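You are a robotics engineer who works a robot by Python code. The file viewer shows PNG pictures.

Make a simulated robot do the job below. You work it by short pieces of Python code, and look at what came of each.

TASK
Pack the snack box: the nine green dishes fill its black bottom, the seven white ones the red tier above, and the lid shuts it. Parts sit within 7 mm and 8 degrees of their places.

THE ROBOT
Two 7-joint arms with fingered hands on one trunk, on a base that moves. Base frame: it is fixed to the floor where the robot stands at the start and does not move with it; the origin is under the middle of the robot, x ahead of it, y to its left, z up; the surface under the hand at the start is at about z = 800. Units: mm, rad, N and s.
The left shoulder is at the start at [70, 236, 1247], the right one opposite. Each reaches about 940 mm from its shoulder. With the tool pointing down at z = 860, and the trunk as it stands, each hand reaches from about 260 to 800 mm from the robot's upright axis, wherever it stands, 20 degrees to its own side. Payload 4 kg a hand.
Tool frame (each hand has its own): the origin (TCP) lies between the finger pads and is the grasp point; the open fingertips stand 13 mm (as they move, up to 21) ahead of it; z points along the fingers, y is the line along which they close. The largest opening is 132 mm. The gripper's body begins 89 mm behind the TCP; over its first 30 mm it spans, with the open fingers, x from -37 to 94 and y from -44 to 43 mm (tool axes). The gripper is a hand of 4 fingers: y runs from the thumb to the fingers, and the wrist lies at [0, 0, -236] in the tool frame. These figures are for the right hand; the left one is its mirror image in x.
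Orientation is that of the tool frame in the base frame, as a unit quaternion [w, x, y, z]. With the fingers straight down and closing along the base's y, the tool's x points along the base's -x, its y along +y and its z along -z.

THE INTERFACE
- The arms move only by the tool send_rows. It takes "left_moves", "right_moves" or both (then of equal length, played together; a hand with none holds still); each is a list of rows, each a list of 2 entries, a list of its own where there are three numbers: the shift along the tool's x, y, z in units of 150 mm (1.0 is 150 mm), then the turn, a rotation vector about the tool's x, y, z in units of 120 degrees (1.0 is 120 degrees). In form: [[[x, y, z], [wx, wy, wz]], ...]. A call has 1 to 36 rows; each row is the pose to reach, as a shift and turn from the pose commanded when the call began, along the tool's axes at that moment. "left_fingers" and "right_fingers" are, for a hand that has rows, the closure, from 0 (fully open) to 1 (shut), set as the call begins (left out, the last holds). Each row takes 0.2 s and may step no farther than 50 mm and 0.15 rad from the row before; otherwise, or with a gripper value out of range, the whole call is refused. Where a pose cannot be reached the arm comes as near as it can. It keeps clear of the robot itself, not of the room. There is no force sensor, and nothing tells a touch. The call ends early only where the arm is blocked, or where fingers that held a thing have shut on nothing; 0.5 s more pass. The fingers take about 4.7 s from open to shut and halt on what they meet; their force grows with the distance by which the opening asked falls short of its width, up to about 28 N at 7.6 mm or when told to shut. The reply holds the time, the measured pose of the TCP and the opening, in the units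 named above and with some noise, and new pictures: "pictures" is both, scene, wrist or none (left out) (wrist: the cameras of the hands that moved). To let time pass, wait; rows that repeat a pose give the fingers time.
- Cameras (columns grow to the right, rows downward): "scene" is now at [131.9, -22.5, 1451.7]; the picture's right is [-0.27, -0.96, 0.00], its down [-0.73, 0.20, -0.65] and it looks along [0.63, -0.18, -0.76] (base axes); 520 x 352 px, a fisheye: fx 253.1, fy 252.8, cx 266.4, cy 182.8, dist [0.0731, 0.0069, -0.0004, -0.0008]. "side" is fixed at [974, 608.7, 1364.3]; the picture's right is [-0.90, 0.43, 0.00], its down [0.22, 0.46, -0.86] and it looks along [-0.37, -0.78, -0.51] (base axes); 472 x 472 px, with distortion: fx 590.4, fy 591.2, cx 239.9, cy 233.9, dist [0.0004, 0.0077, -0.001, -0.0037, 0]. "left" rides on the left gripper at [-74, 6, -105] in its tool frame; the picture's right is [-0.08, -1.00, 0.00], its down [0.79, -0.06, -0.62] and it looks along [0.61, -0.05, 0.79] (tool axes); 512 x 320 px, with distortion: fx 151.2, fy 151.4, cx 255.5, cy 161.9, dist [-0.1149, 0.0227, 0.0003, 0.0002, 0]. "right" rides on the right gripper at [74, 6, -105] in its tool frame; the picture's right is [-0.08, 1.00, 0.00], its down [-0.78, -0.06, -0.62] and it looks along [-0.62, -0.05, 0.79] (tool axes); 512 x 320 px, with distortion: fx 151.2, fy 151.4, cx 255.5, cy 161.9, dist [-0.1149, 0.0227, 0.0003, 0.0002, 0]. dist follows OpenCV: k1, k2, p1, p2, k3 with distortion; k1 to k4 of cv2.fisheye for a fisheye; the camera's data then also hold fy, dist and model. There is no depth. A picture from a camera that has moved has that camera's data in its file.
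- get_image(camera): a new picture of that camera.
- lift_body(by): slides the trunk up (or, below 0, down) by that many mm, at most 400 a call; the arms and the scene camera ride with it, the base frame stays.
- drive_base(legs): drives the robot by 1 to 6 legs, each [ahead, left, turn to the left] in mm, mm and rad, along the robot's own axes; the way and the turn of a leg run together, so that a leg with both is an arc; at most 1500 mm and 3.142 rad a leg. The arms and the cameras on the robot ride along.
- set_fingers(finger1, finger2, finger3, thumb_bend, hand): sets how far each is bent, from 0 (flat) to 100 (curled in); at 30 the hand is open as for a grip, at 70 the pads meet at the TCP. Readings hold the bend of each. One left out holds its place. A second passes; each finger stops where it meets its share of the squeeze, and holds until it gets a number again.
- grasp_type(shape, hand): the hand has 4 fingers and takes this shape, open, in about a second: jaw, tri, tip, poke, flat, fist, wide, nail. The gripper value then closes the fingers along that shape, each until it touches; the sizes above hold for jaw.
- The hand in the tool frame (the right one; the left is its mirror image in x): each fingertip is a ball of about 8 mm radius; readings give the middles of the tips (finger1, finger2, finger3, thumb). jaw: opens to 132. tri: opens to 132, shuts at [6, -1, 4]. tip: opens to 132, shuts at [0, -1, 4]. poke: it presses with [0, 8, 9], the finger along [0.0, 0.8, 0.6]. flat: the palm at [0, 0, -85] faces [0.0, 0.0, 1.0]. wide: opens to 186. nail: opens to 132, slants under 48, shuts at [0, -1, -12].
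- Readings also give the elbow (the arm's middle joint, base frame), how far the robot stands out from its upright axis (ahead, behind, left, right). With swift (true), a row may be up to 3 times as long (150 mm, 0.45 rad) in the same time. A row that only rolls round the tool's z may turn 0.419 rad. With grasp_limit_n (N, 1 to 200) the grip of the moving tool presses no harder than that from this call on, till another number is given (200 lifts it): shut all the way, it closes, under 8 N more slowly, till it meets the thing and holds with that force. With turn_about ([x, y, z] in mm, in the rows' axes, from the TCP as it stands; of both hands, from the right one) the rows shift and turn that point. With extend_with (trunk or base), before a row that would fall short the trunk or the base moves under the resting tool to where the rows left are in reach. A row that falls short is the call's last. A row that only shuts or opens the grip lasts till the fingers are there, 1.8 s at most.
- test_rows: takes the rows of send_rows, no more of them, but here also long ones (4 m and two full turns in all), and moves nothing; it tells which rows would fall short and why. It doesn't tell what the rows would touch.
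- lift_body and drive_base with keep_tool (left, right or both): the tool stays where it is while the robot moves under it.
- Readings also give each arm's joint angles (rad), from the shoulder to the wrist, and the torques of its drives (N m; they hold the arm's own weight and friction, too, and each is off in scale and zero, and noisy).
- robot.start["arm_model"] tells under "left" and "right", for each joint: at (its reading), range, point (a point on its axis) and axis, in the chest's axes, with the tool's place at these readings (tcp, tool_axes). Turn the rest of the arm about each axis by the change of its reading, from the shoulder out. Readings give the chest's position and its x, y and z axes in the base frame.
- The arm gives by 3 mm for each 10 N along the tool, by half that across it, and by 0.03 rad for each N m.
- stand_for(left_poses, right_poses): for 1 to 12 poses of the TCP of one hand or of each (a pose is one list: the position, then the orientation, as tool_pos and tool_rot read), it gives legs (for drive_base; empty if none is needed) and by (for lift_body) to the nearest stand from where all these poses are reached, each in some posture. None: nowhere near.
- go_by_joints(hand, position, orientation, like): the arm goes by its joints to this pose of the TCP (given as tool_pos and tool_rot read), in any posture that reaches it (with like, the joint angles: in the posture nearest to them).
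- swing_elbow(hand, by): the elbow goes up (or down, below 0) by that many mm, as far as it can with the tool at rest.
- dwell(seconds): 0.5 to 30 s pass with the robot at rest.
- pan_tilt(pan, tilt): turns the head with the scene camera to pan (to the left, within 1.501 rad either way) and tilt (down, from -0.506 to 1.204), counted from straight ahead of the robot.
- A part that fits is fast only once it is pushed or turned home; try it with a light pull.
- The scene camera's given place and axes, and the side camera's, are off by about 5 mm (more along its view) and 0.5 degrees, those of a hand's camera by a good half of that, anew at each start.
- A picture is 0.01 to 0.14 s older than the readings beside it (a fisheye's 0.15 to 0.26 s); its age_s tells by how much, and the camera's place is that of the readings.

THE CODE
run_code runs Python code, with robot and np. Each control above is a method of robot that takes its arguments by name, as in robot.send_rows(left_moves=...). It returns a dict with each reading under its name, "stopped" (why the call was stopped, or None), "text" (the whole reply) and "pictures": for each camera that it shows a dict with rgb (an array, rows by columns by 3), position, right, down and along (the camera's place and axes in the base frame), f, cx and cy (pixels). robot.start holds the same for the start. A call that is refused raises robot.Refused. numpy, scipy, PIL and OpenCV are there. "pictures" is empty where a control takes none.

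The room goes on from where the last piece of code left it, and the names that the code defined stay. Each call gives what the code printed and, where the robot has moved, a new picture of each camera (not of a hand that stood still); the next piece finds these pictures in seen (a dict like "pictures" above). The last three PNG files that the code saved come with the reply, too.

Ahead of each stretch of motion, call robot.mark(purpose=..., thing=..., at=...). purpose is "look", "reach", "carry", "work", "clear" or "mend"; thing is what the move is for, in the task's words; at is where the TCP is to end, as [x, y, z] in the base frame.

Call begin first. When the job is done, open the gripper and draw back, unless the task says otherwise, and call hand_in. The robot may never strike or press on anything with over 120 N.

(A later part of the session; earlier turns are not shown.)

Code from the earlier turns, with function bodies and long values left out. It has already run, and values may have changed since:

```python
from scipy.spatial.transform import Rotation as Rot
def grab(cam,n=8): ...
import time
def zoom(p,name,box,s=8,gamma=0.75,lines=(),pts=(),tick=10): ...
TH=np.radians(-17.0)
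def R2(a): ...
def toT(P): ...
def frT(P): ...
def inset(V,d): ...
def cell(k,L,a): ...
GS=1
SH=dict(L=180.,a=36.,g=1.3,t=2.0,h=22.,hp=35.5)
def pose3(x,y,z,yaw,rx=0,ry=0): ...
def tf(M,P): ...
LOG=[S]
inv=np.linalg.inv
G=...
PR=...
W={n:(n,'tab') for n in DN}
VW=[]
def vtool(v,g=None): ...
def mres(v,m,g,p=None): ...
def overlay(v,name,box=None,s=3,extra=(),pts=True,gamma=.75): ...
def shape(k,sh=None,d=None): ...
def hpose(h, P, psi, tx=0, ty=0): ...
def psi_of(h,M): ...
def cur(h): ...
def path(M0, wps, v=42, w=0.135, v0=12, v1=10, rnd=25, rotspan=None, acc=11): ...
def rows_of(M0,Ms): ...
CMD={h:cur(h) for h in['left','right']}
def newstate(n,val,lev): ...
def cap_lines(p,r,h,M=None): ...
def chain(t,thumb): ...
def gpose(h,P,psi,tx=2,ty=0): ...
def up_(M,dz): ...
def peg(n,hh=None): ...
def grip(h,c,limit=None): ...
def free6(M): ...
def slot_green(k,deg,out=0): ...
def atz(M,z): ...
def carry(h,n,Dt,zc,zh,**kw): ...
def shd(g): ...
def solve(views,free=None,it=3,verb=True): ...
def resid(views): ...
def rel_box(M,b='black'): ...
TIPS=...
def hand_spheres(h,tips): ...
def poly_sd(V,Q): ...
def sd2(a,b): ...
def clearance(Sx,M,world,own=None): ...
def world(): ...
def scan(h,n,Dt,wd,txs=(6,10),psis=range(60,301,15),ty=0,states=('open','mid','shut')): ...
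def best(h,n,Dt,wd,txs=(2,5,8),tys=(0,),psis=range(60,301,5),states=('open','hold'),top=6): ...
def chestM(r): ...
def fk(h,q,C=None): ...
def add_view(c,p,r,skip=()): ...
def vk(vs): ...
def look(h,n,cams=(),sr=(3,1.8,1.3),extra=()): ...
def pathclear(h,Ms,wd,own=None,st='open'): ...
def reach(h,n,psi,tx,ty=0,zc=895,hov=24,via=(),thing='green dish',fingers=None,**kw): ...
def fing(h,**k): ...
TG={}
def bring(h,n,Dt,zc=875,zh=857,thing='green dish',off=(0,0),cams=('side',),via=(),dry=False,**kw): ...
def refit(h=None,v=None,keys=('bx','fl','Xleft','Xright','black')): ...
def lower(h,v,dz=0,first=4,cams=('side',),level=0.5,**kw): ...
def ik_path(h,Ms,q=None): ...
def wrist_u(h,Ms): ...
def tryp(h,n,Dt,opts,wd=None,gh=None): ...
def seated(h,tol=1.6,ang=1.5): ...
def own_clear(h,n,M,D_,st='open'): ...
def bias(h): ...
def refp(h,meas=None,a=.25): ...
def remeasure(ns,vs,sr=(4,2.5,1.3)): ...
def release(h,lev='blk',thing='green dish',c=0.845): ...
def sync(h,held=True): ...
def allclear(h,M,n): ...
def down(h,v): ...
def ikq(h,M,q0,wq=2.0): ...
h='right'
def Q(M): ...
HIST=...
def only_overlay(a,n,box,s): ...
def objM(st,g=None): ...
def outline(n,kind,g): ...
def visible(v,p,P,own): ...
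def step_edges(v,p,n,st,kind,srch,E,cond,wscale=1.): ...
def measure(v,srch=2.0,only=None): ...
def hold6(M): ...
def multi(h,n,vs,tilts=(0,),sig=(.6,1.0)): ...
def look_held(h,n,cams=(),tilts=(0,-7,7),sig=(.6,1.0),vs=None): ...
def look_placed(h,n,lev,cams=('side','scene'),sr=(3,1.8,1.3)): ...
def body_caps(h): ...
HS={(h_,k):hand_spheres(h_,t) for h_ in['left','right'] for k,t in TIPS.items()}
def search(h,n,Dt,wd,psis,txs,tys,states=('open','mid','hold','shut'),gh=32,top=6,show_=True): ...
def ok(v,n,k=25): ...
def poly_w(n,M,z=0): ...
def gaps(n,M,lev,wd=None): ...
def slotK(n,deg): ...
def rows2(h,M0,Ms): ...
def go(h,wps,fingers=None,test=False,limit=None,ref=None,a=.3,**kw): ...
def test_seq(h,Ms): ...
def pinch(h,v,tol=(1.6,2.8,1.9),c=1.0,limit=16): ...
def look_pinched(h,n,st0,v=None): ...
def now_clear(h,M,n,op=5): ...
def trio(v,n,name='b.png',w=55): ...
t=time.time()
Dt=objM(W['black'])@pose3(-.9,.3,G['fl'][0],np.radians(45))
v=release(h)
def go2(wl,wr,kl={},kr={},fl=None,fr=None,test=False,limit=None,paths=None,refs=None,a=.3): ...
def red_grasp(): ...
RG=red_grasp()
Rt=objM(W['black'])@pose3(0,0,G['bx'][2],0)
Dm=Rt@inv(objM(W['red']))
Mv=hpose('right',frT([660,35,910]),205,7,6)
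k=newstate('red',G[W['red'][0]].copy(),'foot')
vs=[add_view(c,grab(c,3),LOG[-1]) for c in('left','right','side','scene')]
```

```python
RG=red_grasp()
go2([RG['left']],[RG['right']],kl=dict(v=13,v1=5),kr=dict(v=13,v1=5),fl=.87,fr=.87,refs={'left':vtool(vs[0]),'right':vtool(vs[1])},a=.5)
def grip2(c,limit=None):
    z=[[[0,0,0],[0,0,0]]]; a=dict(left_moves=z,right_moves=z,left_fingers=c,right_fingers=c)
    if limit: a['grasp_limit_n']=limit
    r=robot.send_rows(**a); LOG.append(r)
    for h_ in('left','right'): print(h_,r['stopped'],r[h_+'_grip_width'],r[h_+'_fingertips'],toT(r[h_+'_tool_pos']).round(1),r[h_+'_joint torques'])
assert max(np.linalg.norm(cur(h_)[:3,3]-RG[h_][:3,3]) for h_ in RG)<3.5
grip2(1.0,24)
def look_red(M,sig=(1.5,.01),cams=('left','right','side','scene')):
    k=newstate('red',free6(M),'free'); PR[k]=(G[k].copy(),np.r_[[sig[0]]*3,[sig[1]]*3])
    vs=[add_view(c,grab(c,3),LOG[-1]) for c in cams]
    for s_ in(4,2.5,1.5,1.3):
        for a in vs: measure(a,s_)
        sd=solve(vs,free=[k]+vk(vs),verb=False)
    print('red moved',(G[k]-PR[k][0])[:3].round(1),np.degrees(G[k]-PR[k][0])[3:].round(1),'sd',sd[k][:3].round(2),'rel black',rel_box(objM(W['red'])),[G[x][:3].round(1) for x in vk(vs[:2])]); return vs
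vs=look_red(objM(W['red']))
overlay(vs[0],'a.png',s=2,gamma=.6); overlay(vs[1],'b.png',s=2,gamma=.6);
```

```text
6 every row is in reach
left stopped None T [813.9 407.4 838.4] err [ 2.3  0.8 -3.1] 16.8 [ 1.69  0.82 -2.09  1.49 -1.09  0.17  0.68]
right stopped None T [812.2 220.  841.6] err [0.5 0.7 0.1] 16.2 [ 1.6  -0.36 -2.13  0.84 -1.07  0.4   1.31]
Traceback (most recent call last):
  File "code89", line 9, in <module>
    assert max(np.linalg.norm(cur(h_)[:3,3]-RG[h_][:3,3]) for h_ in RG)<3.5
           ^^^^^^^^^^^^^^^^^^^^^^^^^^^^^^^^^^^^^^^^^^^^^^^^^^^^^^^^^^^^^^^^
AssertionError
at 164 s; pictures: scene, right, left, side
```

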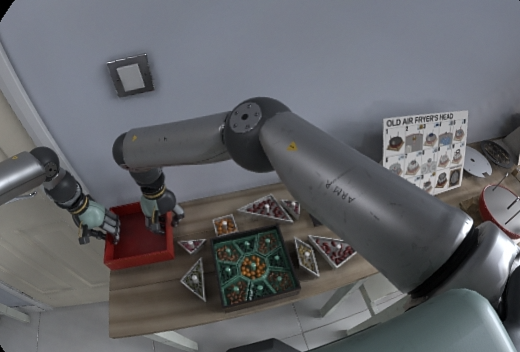

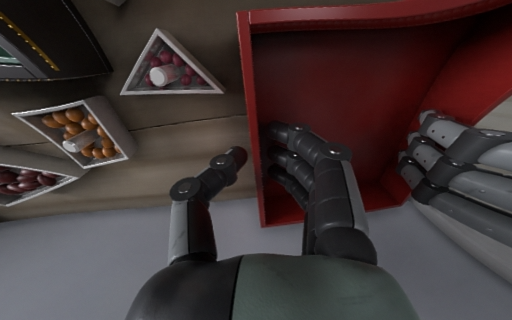

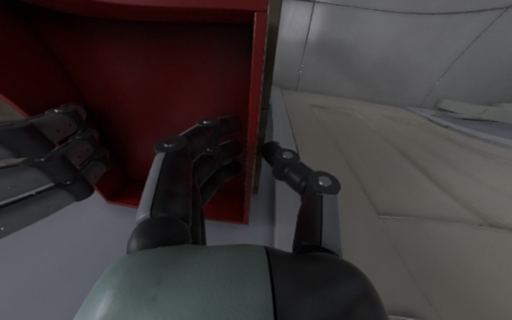

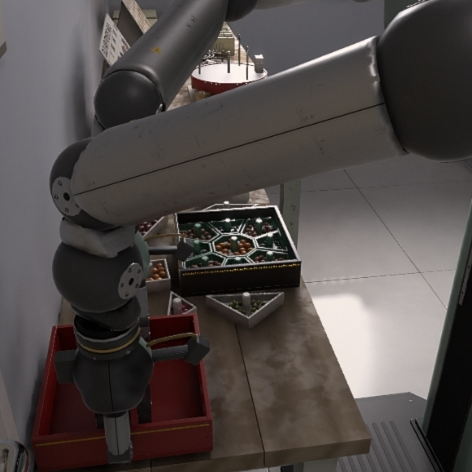

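```python
grip2(1.0,24)
def look_red(M,sig=(1.5,.01),cams=('left','right','side','scene')):
    k=newstate('red',free6(M),'free'); PR[k]=(G[k].copy(),np.r_[[sig[0]]*3,[sig[1]]*3])
    vs=[add_view(c,grab(c,3),LOG[-1]) for c in cams]
    for s_ in(4,2.5,1.5,1.3):
        for a in vs: measure(a,s_)
        sd=solve(vs,free=[k]+vk(vs),verb=False)
    print('red moved',(G[k]-PR[k][0])[:3].round(1),np.degrees(G[k]-PR[k][0])[3:].round(1),'sd',sd[k][:3].round(2),'rel black',rel_box(objM(W['red'])),[G[x][:3].round(1) for x in vk(vs[:2])]); return vs
vs=look_red(objM(W['red']))
overlay(vs[0],'a.png',s=2,gamma=.6); overlay(vs[1],'b.png',s=2,gamma=.6);
for x in HIST[-60:]:
    if x[0]=='left': print(toT(x[1][:3,3]).round(),(x[2][:3,3]-x[1][:3,3]).round(1),np.degrees(Rot.from_matrix(x[2][:3,:3]@x[1][:3,:3].T).as_rotvec()).round(2))
```

```text
left None 0.7 [[-22.6, 8.4, 4.8], [-0.2, 8.5, 5.0], [23.2, 9.4, 5.2], [0.8, -9.3, 2.5]] [814.1 407.2 838.3] [13.94, 2.16, 8.49, -0.09, 0.64, 0.03, 0.16]
right None 1.7 [[22.9, 7.1, 4.6], [0.3, 7.5, 5.1], [-23.0, 6.9, 5.1], [0.7, -9.6, 3.3]] [811.4 219.4 840.9] [22.12, 1.27, 7.21, -2.4, 0.14, -0.04, -0.02]
red moved [ 0.5  0.3 -0.4] [ 0.1  0.3 -0.1] sd [0.11 0.2  0.22] rel black [177.3 305.5   3.6   0.1   0.3  -0. ] [array([-0.9,  0.7,  0.2]), array([-1.2,  0.4,  0.2])]
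[617. 353. 880.] [-4.2  1.5  2.3] [-0.52  0.17  0.06]
[602. 328. 833.] [-1.8  0.4  2. ] [-0.27  0.12  0.06]
[690.  62. 888.] [-0.5  0.3  1.7] [-0.17  0.15  0.07]
[693.  61. 837.] [-1.3 -0.5  3.7] [-0.16  0.14 -0.08]
[648. 260. 858.] [-2.3 -0.1  1. ] [-0.17  0.06 -0.  ]
[650. 261. 834.] [-2.5  1.6  0.6] [-0.17  0.04  0.04]
[695. -49. 890.] [-1.2  0.8  0.9] [-0.41  0.04 -0.03]
[694. -51. 840.] [-1.4  1.8  3.5] [-0.26  0.32  0.03]
[840. 152. 856.] [-1.6  2.3  3.3] [-0.11  0.19  0.02]
[840. 151. 832.] [-1.8  1.3  1.9] [-0.06  0.35  0.21]
[590.  56. 887.] [-1.3  0.8  1.3] [0.03 0.15 0.01]
[594.  53. 865.] [-1.6  0.6  1.8] [-0.18  0.38  0.03]
[592.  54. 835.] [-1.9  0.4  1.9] [-0.2  -0.07  0.43]
[592.  54. 857.] [-2.3  0.1  2. ] [-0.26  0.06  0.2 ]
[573. 229. 858.] [-2.5 -0.6  1.3] [-0.08  0.31  0.18]
[572. 229. 835.] [-2.7  1.1  4.3] [0.   0.33 0.19]
[573. 228. 833.] [-3.4  0.7  1.1] [0.07 0.16 0.15]
[638. -56. 890.] [-1.7 -1.1  2.4] [-0.4   0.04  0.3 ]
[645. -55. 865.] [-1.3 -0.   2.6] [-0.34  0.24  0.03]
[647. -59. 835.] [-0.4  0.6  2.8] [ 0.06  0.06 -0.14]
[646. -59. 858.] [-3.2  0.1  2. ] [-0.1   0.14  0.05]
[638. -52. 860.] [-2.7 -0.6  1.5] [-0.32  0.08  0.08]
[638. -51. 841.] [-2.6 -0.6  2.8] [-0.29  0.12  0.06]
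[639. -56. 843.] [-4.4  2.1  2.6] [0.14 0.36 0.15]
[639. -58. 842.] [-1.4  1.1  2. ] [-0.03  0.1  -0.05]
[787. 400. 934.] [-3.5 -0.  -1.3] [0.03 0.17 0.03]
[814. 406. 882.] [-2.   2.9  1. ] [-0.1   0.38 -0.03]
[815. 405. 840.] [ 0.1  2.4 -1.8] [-0.25  0.29 -0.03]
at 166 s; pictures: scene, right, left, side, a.png, b.png
```

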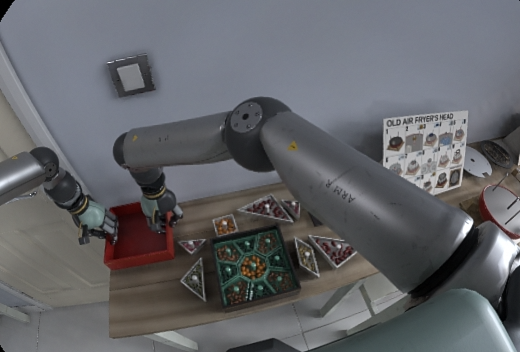

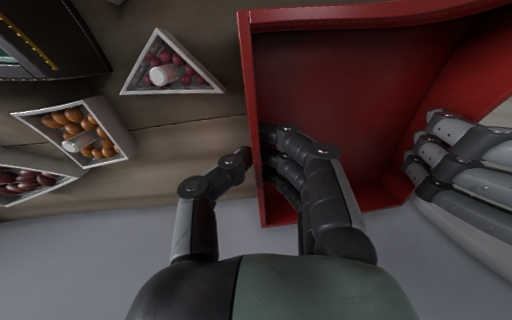

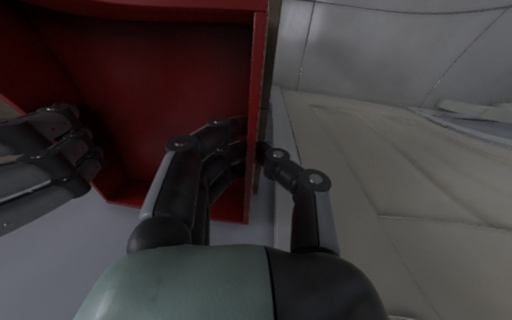

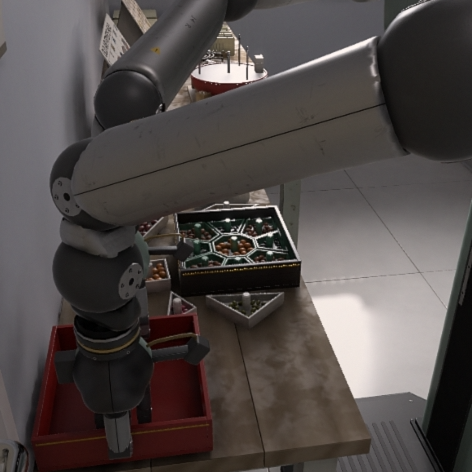

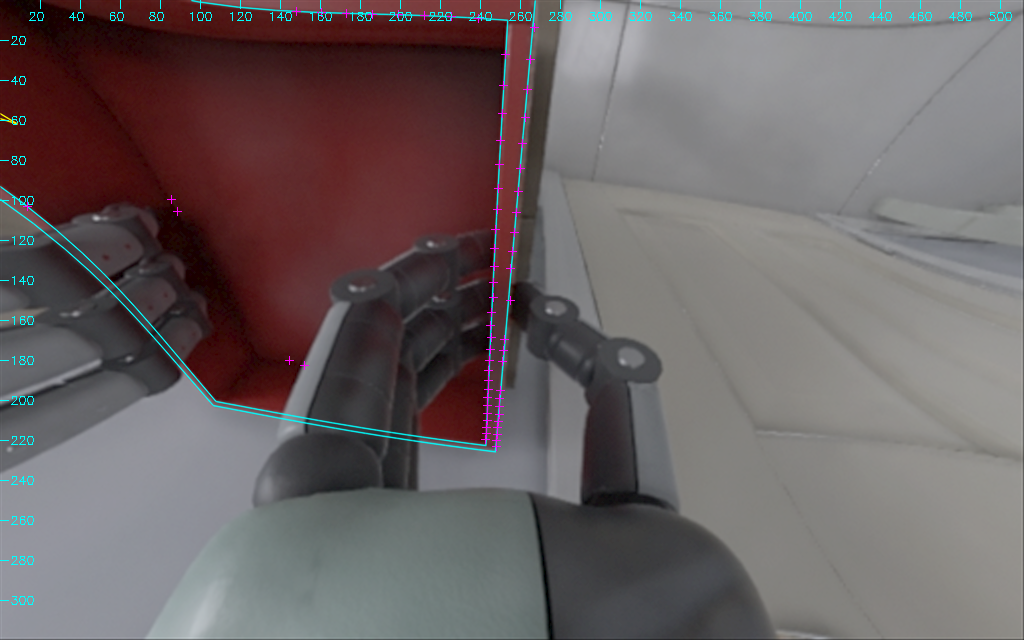

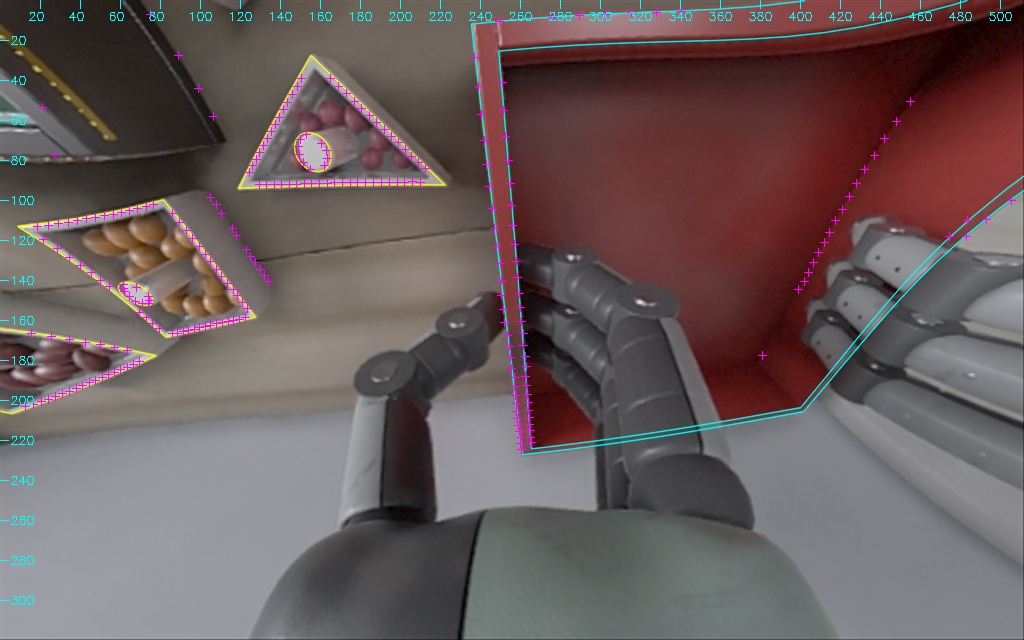

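```python
def move_red(wps,test=False,**kw):
    O=objM(W['red']); Os=path(O,wps,**kw)
    return go2(None,None,paths=lambda M0:{h_:[o@inv(O)@M0[h_] for o in Os] for h_ in M0},a=.3,test=test)
O=objM(W['red'])
robot.mark(purpose='carry',thing='red tier',at=(Dm@RG['right'])[:3,3].round().tolist())
T1=up_(O,30); T1[:3,3]+=frT([-4,0,0])
move_red([T1],v=14,v0=6,v1=10)
vs=look_red(T1,sig=(2.5,.02))
for h_ in('left','right'): print(LOG[-1][h_+'_fingertips'],LOG[-1][h_+'_joint torques'])
overlay(vs[2],'a.png',(10,250,240,472),4,gamma=.6);
```

```text
4 every row is in reach
left stopped None T [809.4 404.  870.3] err [ 0.1 -1.7 -0.4] 0.7 [ 1.78  0.85 -2.11  1.56 -1.13  0.19  0.71]
right stopped None T [807.7 218.9 871. ] err [-0.3 -0.4 -0.3] 1.7 [ 1.67 -0.32 -2.06  0.93 -1.11  0.39  1.33]
red moved [-1.1 -0.4  0.7] [ 0.1  0.3 -0. ] sd [0.12 0.2  0.22] rel black [172.4 304.8  34.3   0.2   0.6   0. ] [array([-1. , -1.5,  0.4]), array([-0.2,  0.2, -0.2])]
[[-22.6, 8.4, 4.8], [-0.2, 8.5, 5.0], [23.2, 9.4, 5.2], [0.8, -9.3, 2.5]] [13.54, 0.41, 8.52, -0.02, 0.98, 0.67, 0.1]
[[22.9, 7.1, 4.6], [0.3, 7.5, 5.1], [-23.0, 6.9, 5.1], [-0.1, -10.4, 3.7]] [21.62, 0.46, 7.91, -2.83, 0.73, 0.24, -0.1]
at 168 s; pictures: scene, right, left, side, a.png
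```

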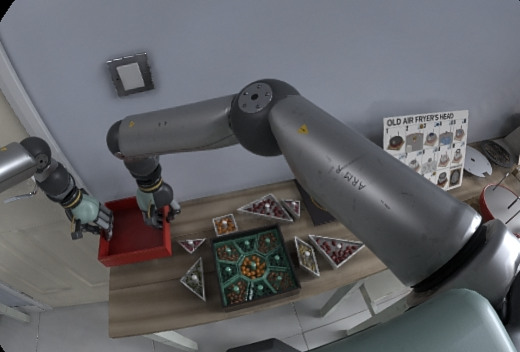

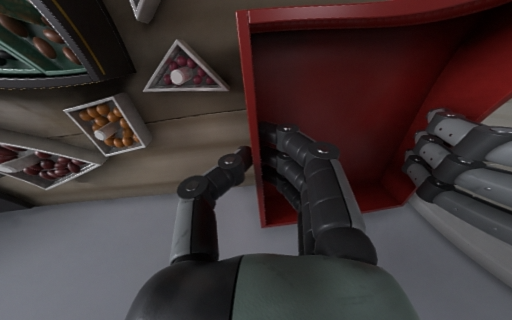

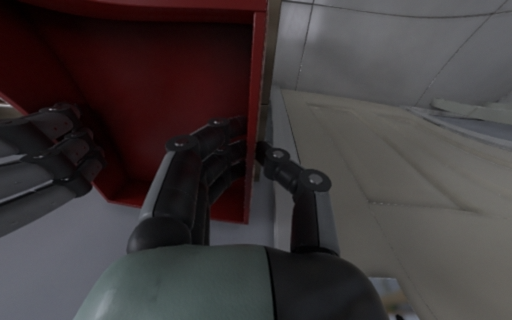

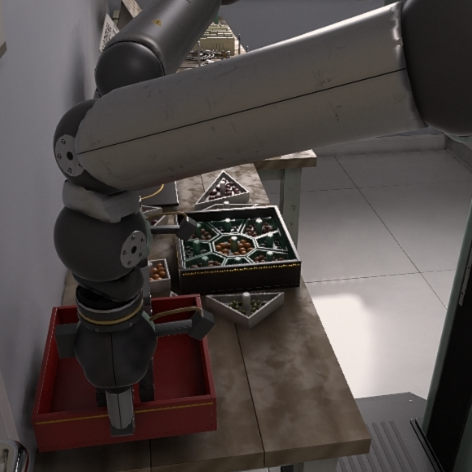

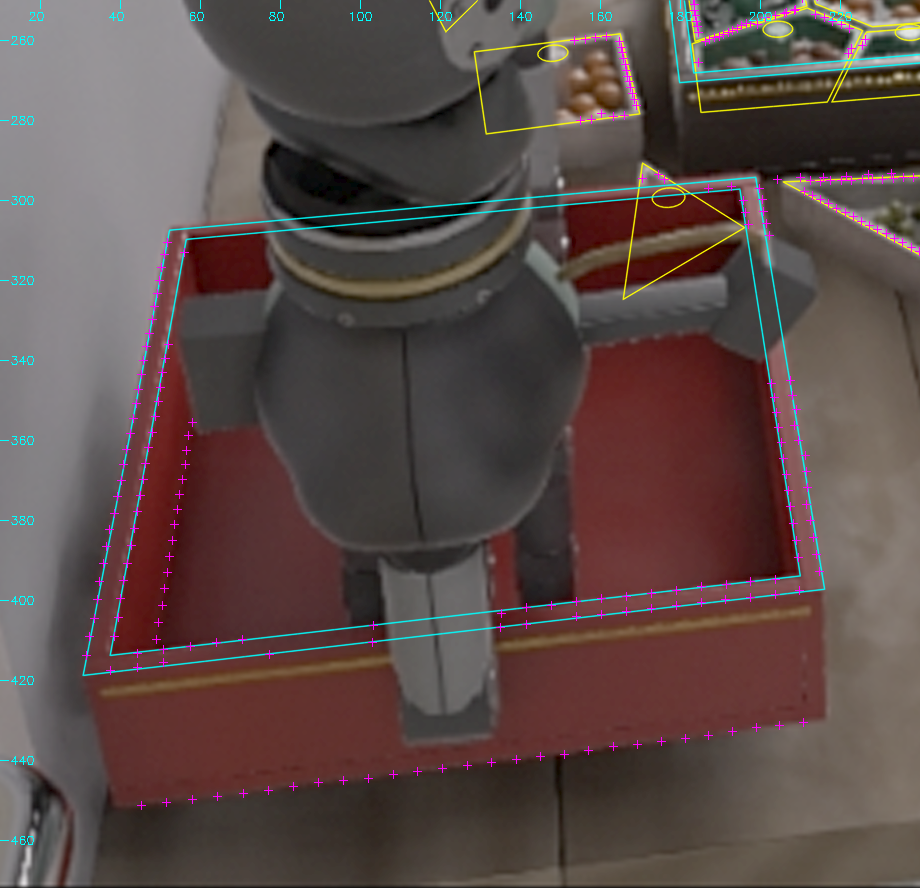

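```python
Rt=objM(W['black'])@pose3(0,0,G['bx'][2],0); O=objM(W['red'])
T1=atz(O,880); T1[:3,3]+=frT([-15,-5,0])
move_red([T1,atz(Rt,880),up_(Rt,11)],v=26,v0=8,v1=7,rnd=22)
vs=look_red(up_(Rt,11),sig=(2.5,.02))
for h_ in('left','right'): print(LOG[-1][h_+'_fingertips'],LOG[-1][h_+'_joint torques'])
overlay(vs[2],'a.png',(150,150,330,310),5,gamma=.6); overlay(vs[3],'b.png',(170,190,340,340),5,gamma=.6); overlay(vs[1],'c.png',s=2,gamma=.6);
```

```text
19 every row is in reach
left stopped None T [636.5 100.3 896.5] err [-0.1  0.3 -0.4] 1.1 [ 1.71  0.35 -1.88  2.12 -1.21 -0.04  1.74]
right stopped None T [636.5 -85.4 898.3] err [ 1.1 -0.5 -0.8] 1.4 [ 1.82  0.7  -2.02  2.27 -1.16 -0.04  1.53]
red moved [ 0.4 -0.7  0. ] [-0.  -0.3  0.1] sd [0.15 0.18 0.23] rel black [  0.6  -0.6  61.1 360.   -0.3   0.1] [array([ 0.8, -0.3,  0.1]), array([-0.2, -0.2,  0.3])]
[[-22.6, 8.0, 5.1], [-0.2, 8.5, 5.0], [22.7, 6.9, 4.7], [-0.1, -10.6, 3.0]] [12.93, 3.08, 8.94, -0.16, 1.28, -0.35, 0.16]
[[22.9, 7.1, 4.6], [0.3, 7.5, 5.1], [-23.0, 6.9, 5.1], [-0.1, -10.4, 3.7]] [16.57, -1.14, 9.53, 0.72, 0.72, 0.07, -0.07]
at 172 s; pictures: scene, right, left, side, a.png, b.png, c.png
```

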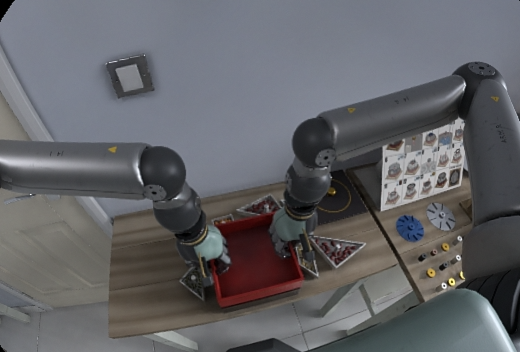

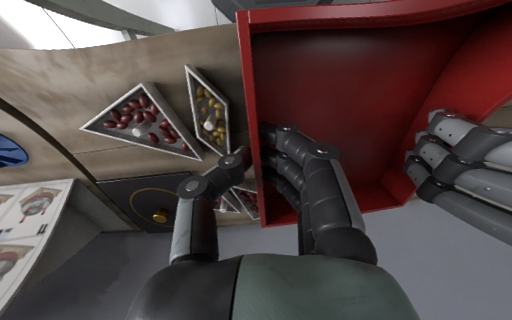

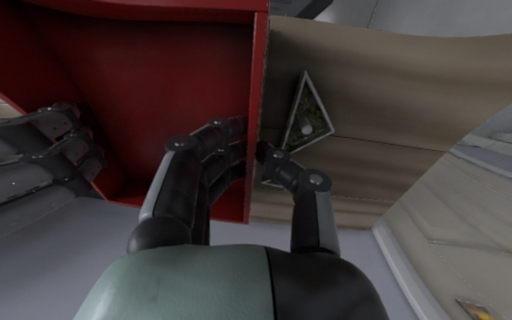

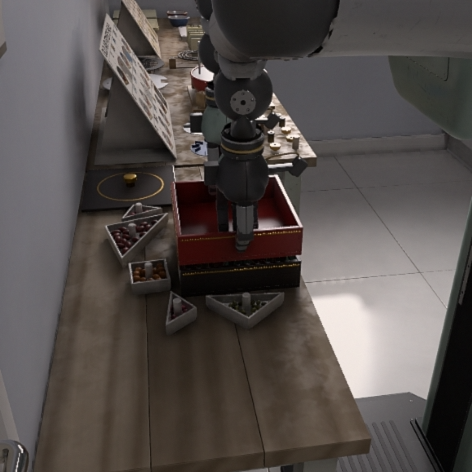

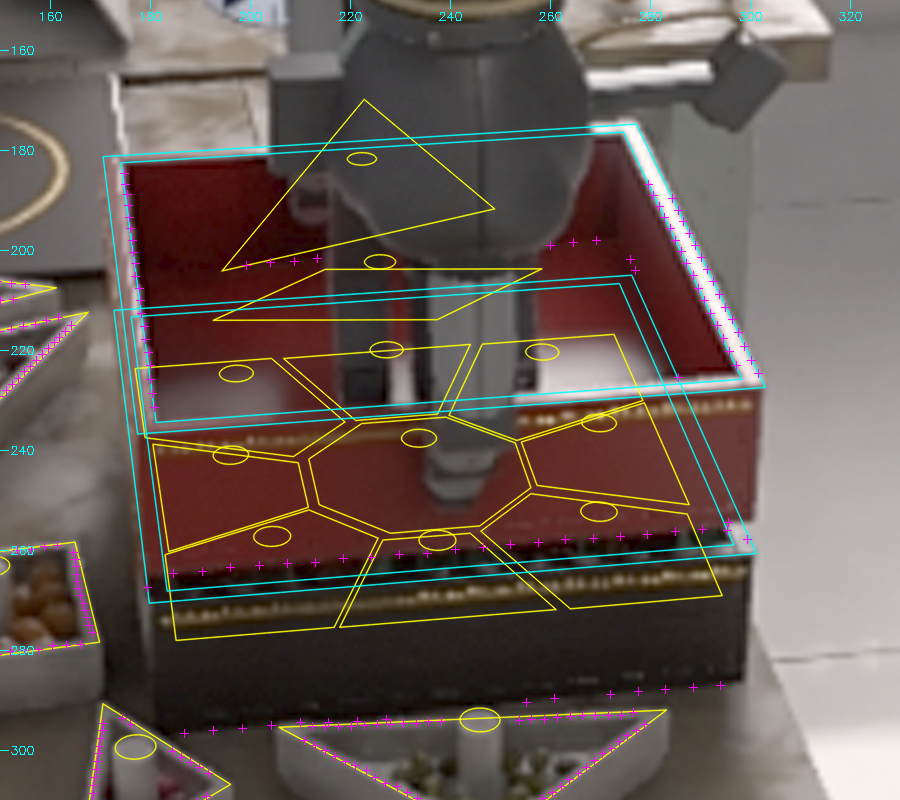

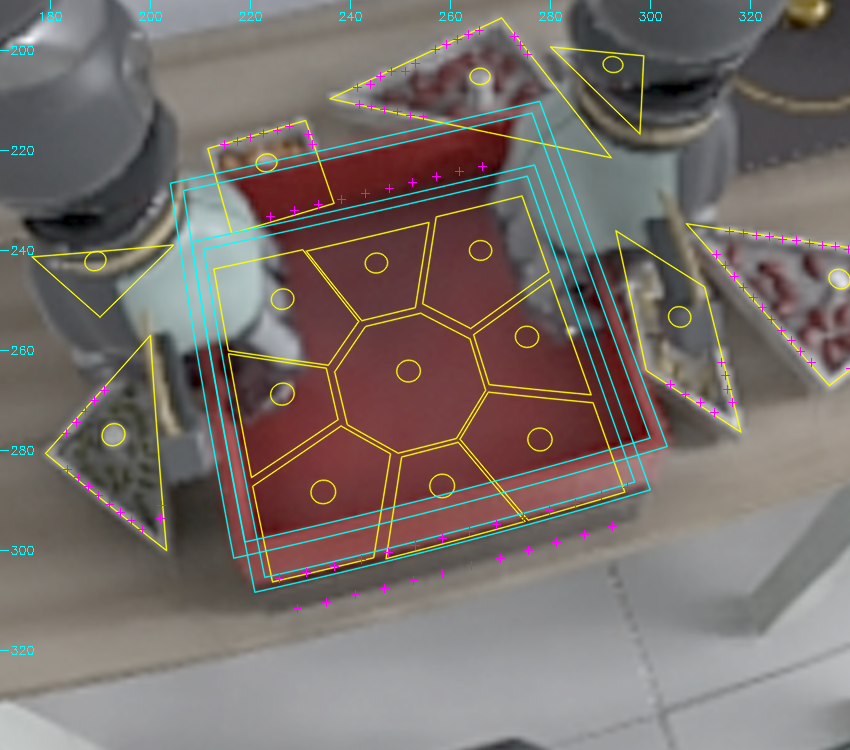

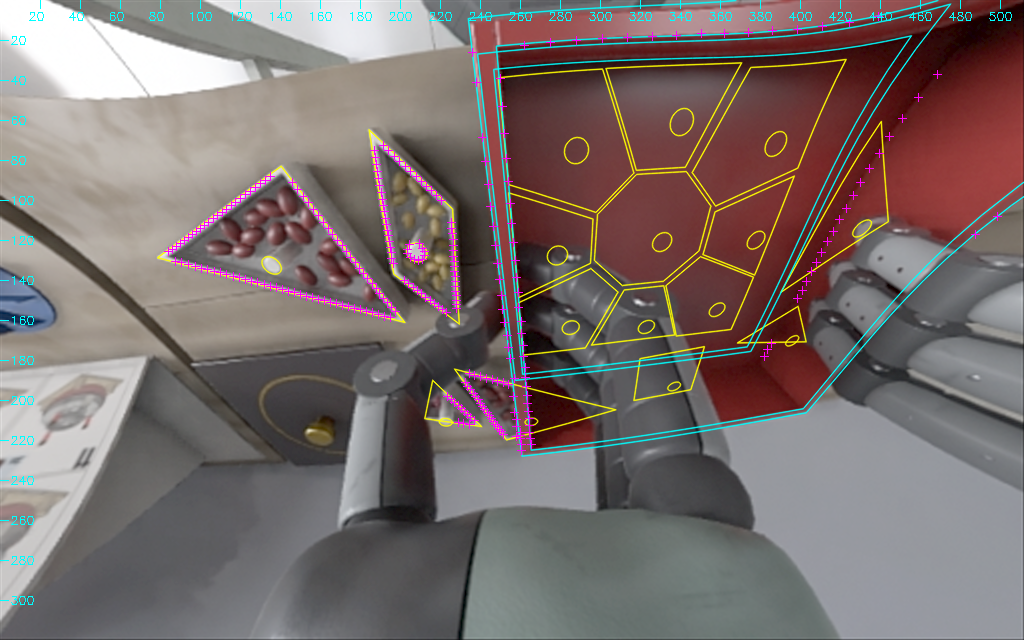

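```python
import inspect
robot.mark(purpose='carry',thing='red tier',at=up_(cur('right'),-11)[:3,3].round().tolist())
move_red([up_(Rt,6),up_(Rt,-0.5)],v=5,v0=4,v1=3,rnd=2)
vs=look_red(Rt,sig=(2.5,.015))
overlay(vs[2],'a.png',(150,150,472,400),3)
overlay(vs[0],'b.png',None,2)
```

```text
4 every row is in reach
left stopped None T [637.3 100.5 887.1] err [ 1.6 -0.7  2.2] 1.2 [ 1.69  0.35 -1.89  2.11 -1.2  -0.06  1.73]
right stopped None T [634.  -86.3 887.1] err [-1.6 -1.   0.2] 1.6 [ 1.79  0.69 -2.04  2.26 -1.15 -0.07  1.52]
red moved [-0.3 -0.1  1. ] [ 0.2 -0.4  0.1] sd [0.15 0.18 0.25] rel black [-0.3 -0.2 51.1  0.2 -0.4 -0. ] [array([-1.1, -0.4,  0.3]), array([-1.7,  1.4, -0.2])]
at 173 s; pictures: scene, right, left, side, a.png, b.png
```

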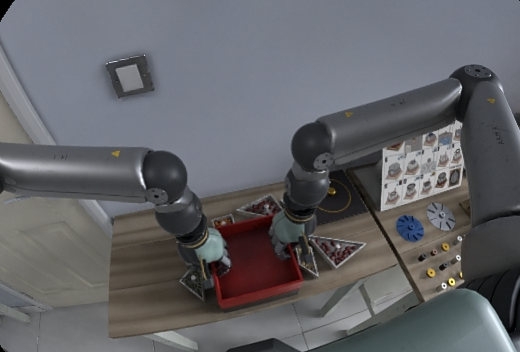

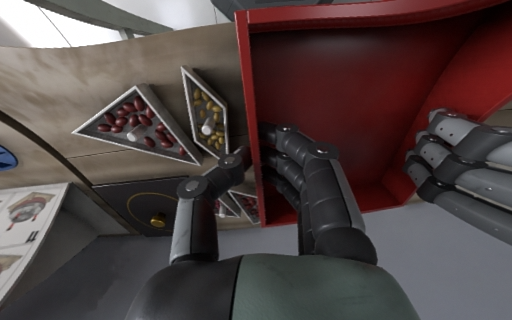

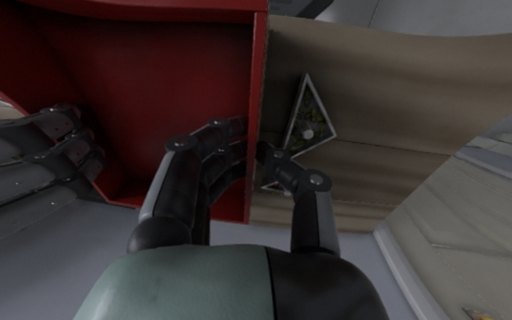

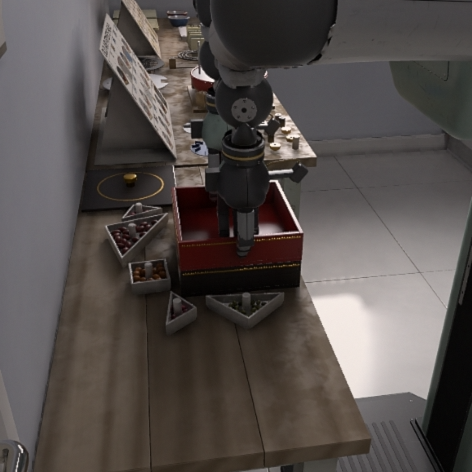

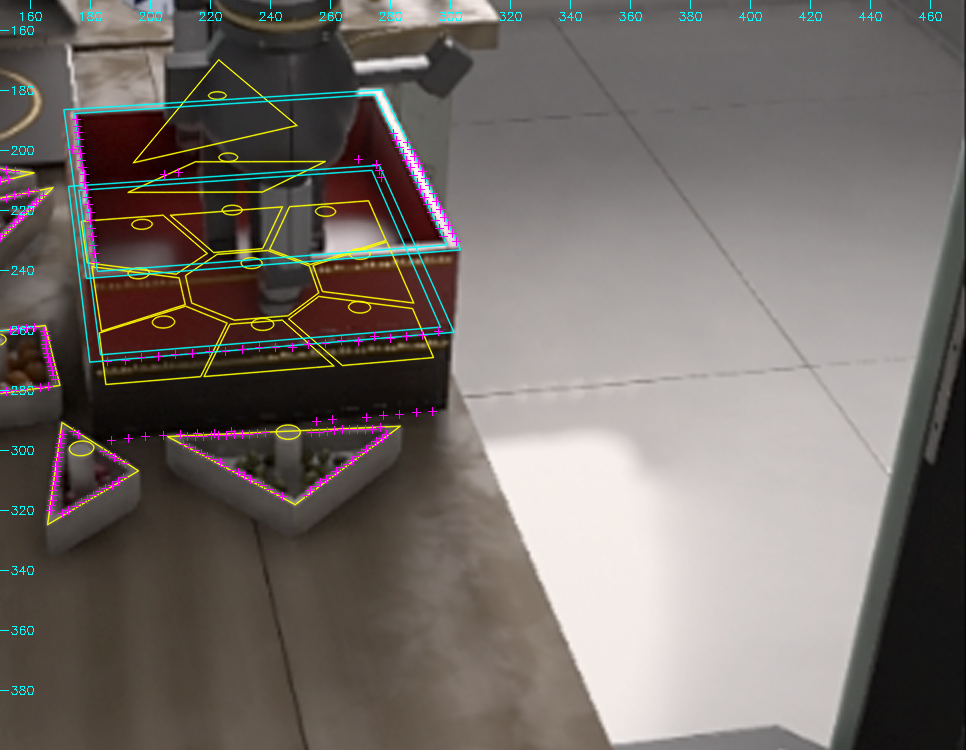

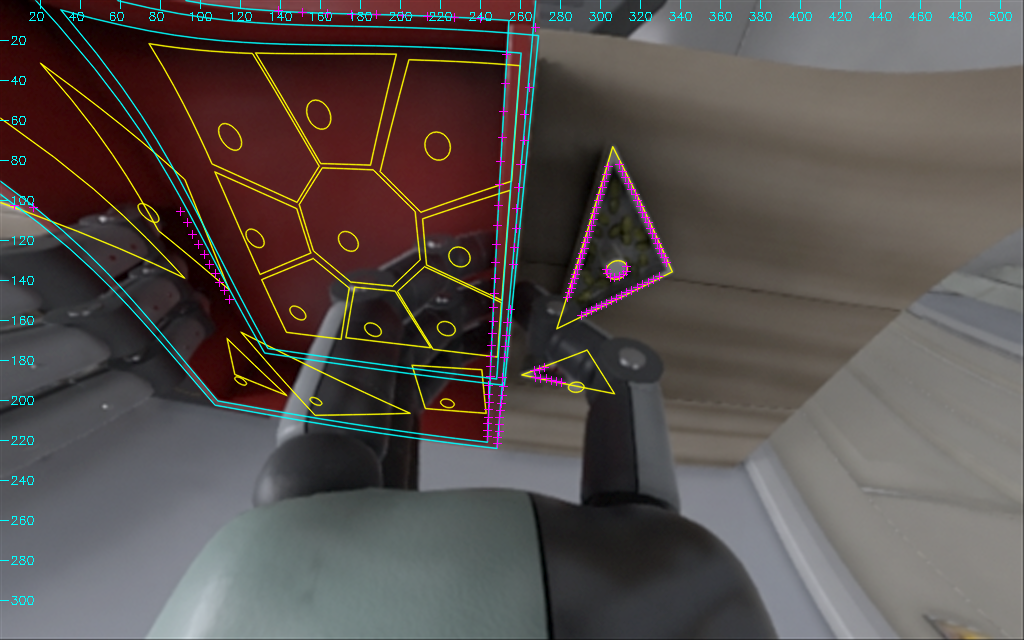

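```python
robot.mark(purpose='clear',thing='red tier',at=up_(cur('right'),60)[:3,3].round().tolist())
grip2(0.87)
GREENS={n:W[n] for n in list(W) if n[0] in 'KPO'}
for n in GREENS: del W[n]
vs=look_red(Rt,sig=(2.5,.015))
zoom(vs[2]['p'],'a.png',(160,170,320,310),7)
print(TIPS)
```

```text
left None 19.0 [[-22.8, 16.1, 5.0], [-0.3, 17.0, 4.8], [22.7, 17.0, 4.5], [-0.3, -18.8, 3.7]] [635.8 101.5 885.3] [12.14, 3.45, 6.92, 1.25, 0.55, -0.29, 0.12]
right None 18.1 [[22.7, 16.8, 4.1], [-1.2, 16.7, 5.0], [-23.5, 15.5, 5.8], [0.2, -18.4, 3.6]] [636.6 -85.5 886.3] [16.16, 0.19, 7.96, 0.98, 0.12, -0.01, -0.04]
red moved [-0.2  0.1  0.6] [ 0.2 -0.2 -0.1] sd [0.16 0.17 0.25] rel black [-0.2  0.  50.7  0.2 -0.2 -0.2] [array([0.4, 0.1, 0.3]), array([1. , 1.2, 0.3])]
{'open': [[23, 101, -10], [0, 18.3, 5], [-23, 101, -10], [0, -19.8, 3.6]], 'mid': [[23, 94, -4.5], [0, 13, 5.3], [-23, 94, -4.5], [0, -13, 3.4]], 'shut': [[23, 78, 4.4], [0, 12.5, 5.4], [-23, 78, 4.4], [0, -12.5, 3]], 'hold': [[23, 86, 1], [0, 12.5, 5.4], [-23, 86, 1], [0, -12.5, 3]], 'flat': [[23, 103, -13], [0, 12, 5], [-23, 103, -13], [0, -12.5, 3]]}
at 176 s; pictures: scene, right, left, side, a.png
```

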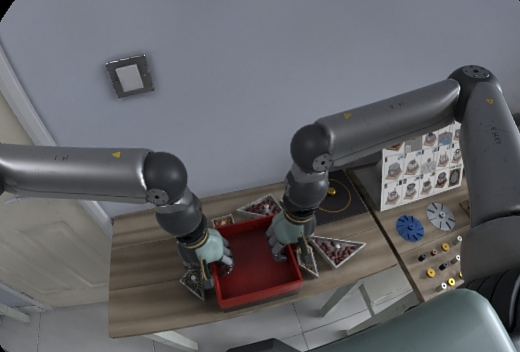

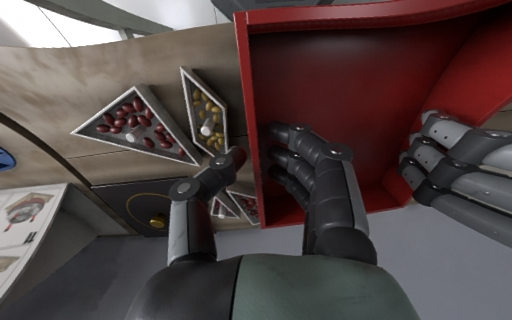

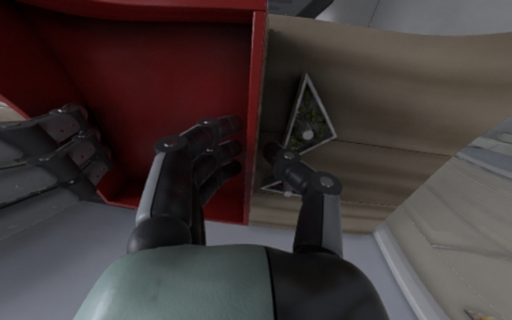

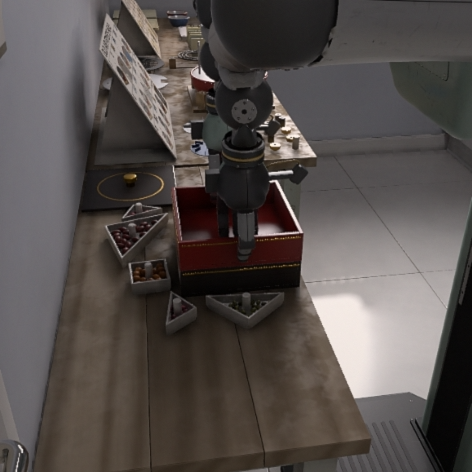

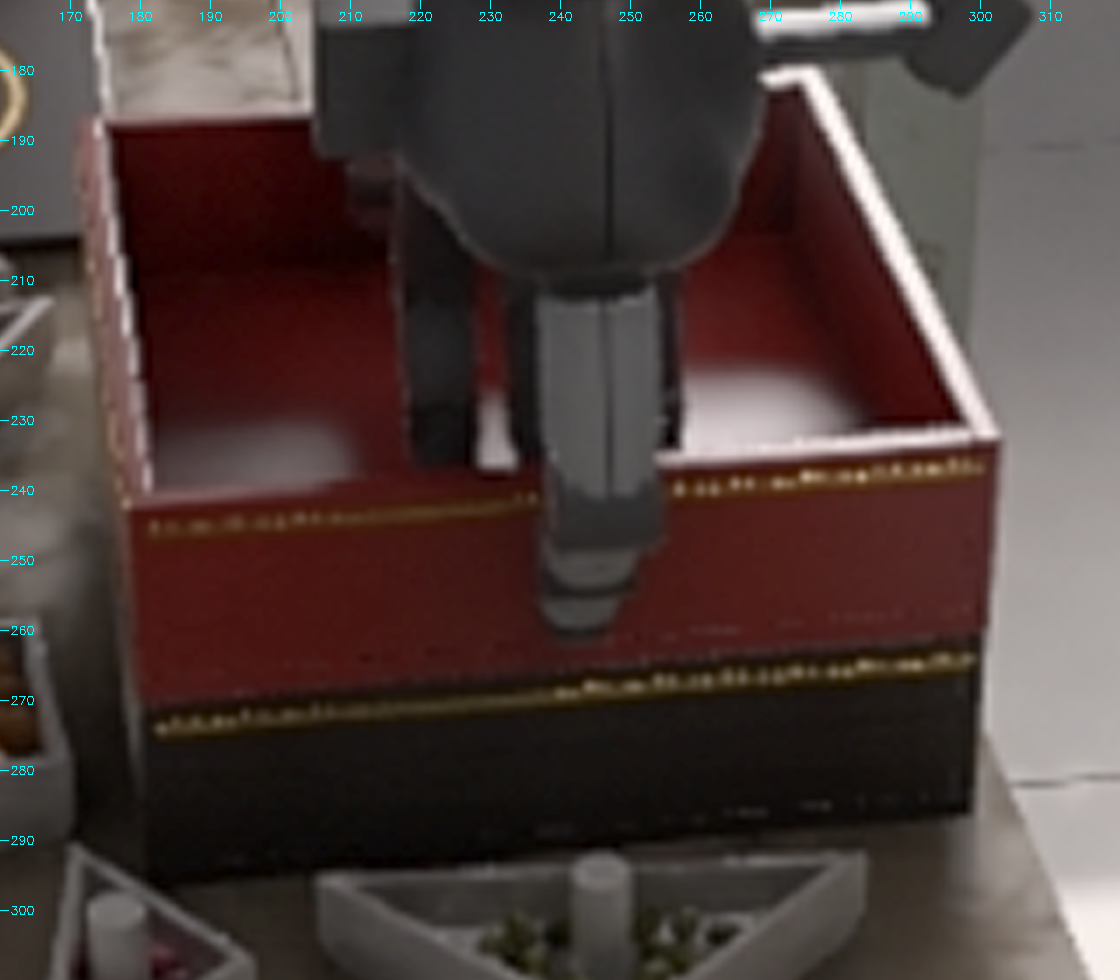

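```python
g=free6(objM(W['red'])); k=newstate('red',[g[0],g[1],g[3]],'top')
for a in vs: a['W']['red']=W['red']
remeasure(['red'],vs)
WH=['M','S1','Q','B1','S2','B2','G']
for n in WH:
    r_=[mres(a,m,G) for a in vs for m in a['ms'] if m['n']==n]
    r_=np.concatenate(r_) if r_ else np.zeros(0)
    print(n,toT(peg(n)).round(1),round((np.degrees(free6(objM(W[n]))[3]-TH))%360,1),len(r_),np.median(np.abs(r_)).round(2))
print(GS,SH)
LAY={'Ba':('B',(0,0),90),'Bb':('B',(0,0),180),'M':('M',(1,-1),135),'Sa':('S',(.5,.5),0),'Sb':('S',(0,0),270),'Q':('Q',(.5,0),45),'G':('G',(-1,-1),0)}
def wslot(s,k=0,sym=0):
    kind,o,yaw=LAY[s]; L=180.; c=inset(cell(kind,L,0),SH['g']).mean(0); y=np.radians(yaw); p_=np.array(o)*L/2+R2(y)@c
    return objM(W['red'])@pose3(0,0,G['fl'][1],k*np.pi/2)@pose3(p_[0],p_[1],0,y+np.radians(sym))
wd={'black':objM(W['black']),'red':objM(W['red'])}
for s in LAY: wd[s]=wslot(s)
for s in LAY: print(s,rel_box(wd[s],'red'),gaps(s,wd[s],'red',wd))
```

```text
red [-0.4  0.1  0.1] moved [-0.1  0.1] [0.1  0.12 0.  ]
M [637.1 161.1 831. ] 265.8 130 0.29
S1 [739.8 159.4 831. ] 352.3 48 0.29
Q [779.8  55.5 831. ] 94.8 56 0.29
B1 [807.2 -78.6 831. ] 150.7 126 0.28
S2 [ 794.5 -158.2  831. ] 112.8 44 0.29
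B2 [ 622.4 -231.   831. ] 333.7 129 0.31
G [ 627.2 -138.4  831. ] 172.1 84 0.3
1 {'L': np.float64(179.65936627680577), 'a': np.float64(37.998480124607674), 'g': np.float64(1.5298179701307204), 't': 2.0, 'h': np.float64(22.92187032826868), 'hp': np.float64(37.00540659996933)}
Ba [-0.  59.7  7.2 90.   0.   0. ] {'wall': 2.0, 'Bb': 3.2, 'Sa': 3.2, 'Sb': 4.5, 'Q': 3.2}
Bb [-59.7  -0.    7.2 180.    0.    0. ] {'wall': 2.0, 'Ba': 3.2, 'Sb': 3.2, 'Q': 4.5, 'G': 3.2}
M [ 60.2 -60.2   7.2 135.    0.    0. ] {'wall': 2.0, 'Sa': 7.6, 'Sb': 5.3, 'Q': 3.2, 'G': 3.2}
Sa [ 74.7  45.    7.2 360.    0.    0. ] {'wall': 2.0, 'Ba': 3.2, 'M': 7.6, 'Q': 3.2}
Sb [  0.  -29.7   7.2 270.   -0.   -0. ] {'wall': 47.0, 'Ba': 4.5, 'Bb': 3.2, 'M': 5.3, 'Q': 3.2, 'G': 3.1}
Q [45.  -0.   7.2 45.   0.   0. ] {'wall': 2.7, 'Ba': 3.2, 'Bb': 4.5, 'M': 3.2, 'Sa': 3.2, 'Sb': 3.2, 'G': 5.4}
G [-22.5 -67.5   7.2 360.    0.    0. ] {'wall': 2.0, 'Bb': 3.2, 'M': 3.2, 'Sb': 3.1, 'Q': 5.4}
at 176 s; pictures: none, as the robot has not moved
```

```python
import time
t0=time.time()
PS=np.arange(0,360,10); TXY=[(a,b) for a in(4,10,16) for b in(-8,0,8)]
SXH={h:np.unique(np.concatenate([HS[h,k] for k in('open','hold','shut')]),axis=0) for h in('left','right')}
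print({h:SXH[h].shape for h in SXH})
wd0=world(); PK={};PL={}
for h in('left','right'):
    for n in WH:
        PK[h,n]=np.array([[min(clearance(SXH[h],M,wd0,n)[0],own_clear(h,n,M,wd0[n])[0]+3) for M in [gpose(h,tf(wd0[n],[0,0,32]),ps,*t) for t in TXY]] for ps in PS])
print(time.time()-t0)
np.set_printoptions(linewidth=220)
print('psi   ',' '.join('%3d'%p for p in PS))
for h in('left','right'):
    for n in WH:
        print('%s %-3s '%(h[0],n),' '.join('%3d'%x if x>0 else '  .' for x in PK[h,n].max(1)))
```

```text
{'left': (345, 5), 'right': (345, 5)}
6.909671068191528
psi      0  10  20  30  40  50  60  70  80  90 100 110 120 130 140 150 160 170 180 190 200 210 220 230 240 250 260 270 280 290 300 310 320 330 340 350
l M      .   .   0   2   3   4   6   9   9   7   6   .   .   .   .   .   .   .   .   .   .   .   .   .   .   .   6   9   8   6   4   3   2   2   0   .
l S1     3   3   2   2   2   2   3   4   4   4   3   .   .   .   .   .   .   .   .   .   2   2   2   2   2   2   2   2   2   2   2   2   2   2   .   .
l Q      5   5   3   .   .   .   .   .   .   .   .   .   .   .   .   .   .   3   5   5   6   7   8   2   .   .   .   .   .   .   .   3  10   8   7   6
l B1    15  13  12   2   .   .   .   .   .   .   .   .   0   9  13  12  12  14  11   8   7   6   5   4   4   3   3   4   5   5   7  10  14  19  16  15
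l S2     0   0   2   .   0   .   .   2   2   2   2   2   3   4   2   2   2   2   3   4   4   4   3   3   2   2   2   3   4   3   2   2   2   0   0   2
l B2    12   9   7   7   5   5   4   4   5   6   7   9  11  14  17  20  18  16  15  14  12  11  12  11  11  11  11  12  12  12  14  14  16  17  14  15
l G      .   .   .   .   .   .   .   .   4  12   9   6   4   3   2   .   .   .   .   .   .   .   3   5   6   8  10  12   5   .   .   .   .   .   .   .
r M      .   .   .   .   .   .   .   .   6   9   8   6   4   3   2   2   0   .   .   .   0   2   3   4   6   9   9   7   6   .   .   .   .   .   .   .
r S1     .   .   2   2   2   2   2   2   2   2   2   2   2   2   2   2   .   .   3   3   2   2   2   2   3   4   4   4   3   .   .   .   .   .   .   .
r Q      5   5   6   7   8   2   .   .   .   .   .   .   .   3  10   8   7   6   5   5   3   .   .   .   .   .   .   .   .   .   .   .   .   .   .   3
r B1     8   8   6   6   5   4   4   3   3   4   5   5   7  10  14  19  17  16  15  13  12   2   .   .   .   .   .   .   .   .   0   9  13  12  12  13
r S2     3   4   4   4   3   3   2   2   2   3   4   3   2   2   2   0   0   2   0   0   2   .   0   .   .   2   2   2   2   2   3   4   2   2   2   2
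r B2    15  14  12  11  12  11  11  11  11  12  12  12  14  14  16  17  14  15  12   9   7   7   5   5   4   4   5   6   7   9  11  14  17  20  18  16
r G      .   .   .   .   3   5   6   8  10  12   5   .   .   .   .   .   .   .   .   .   .   .   .   .   .   .   4  12   9   6   4   3   2   .   .   .
at 176 s; pictures: none, as the robot has not moved
```

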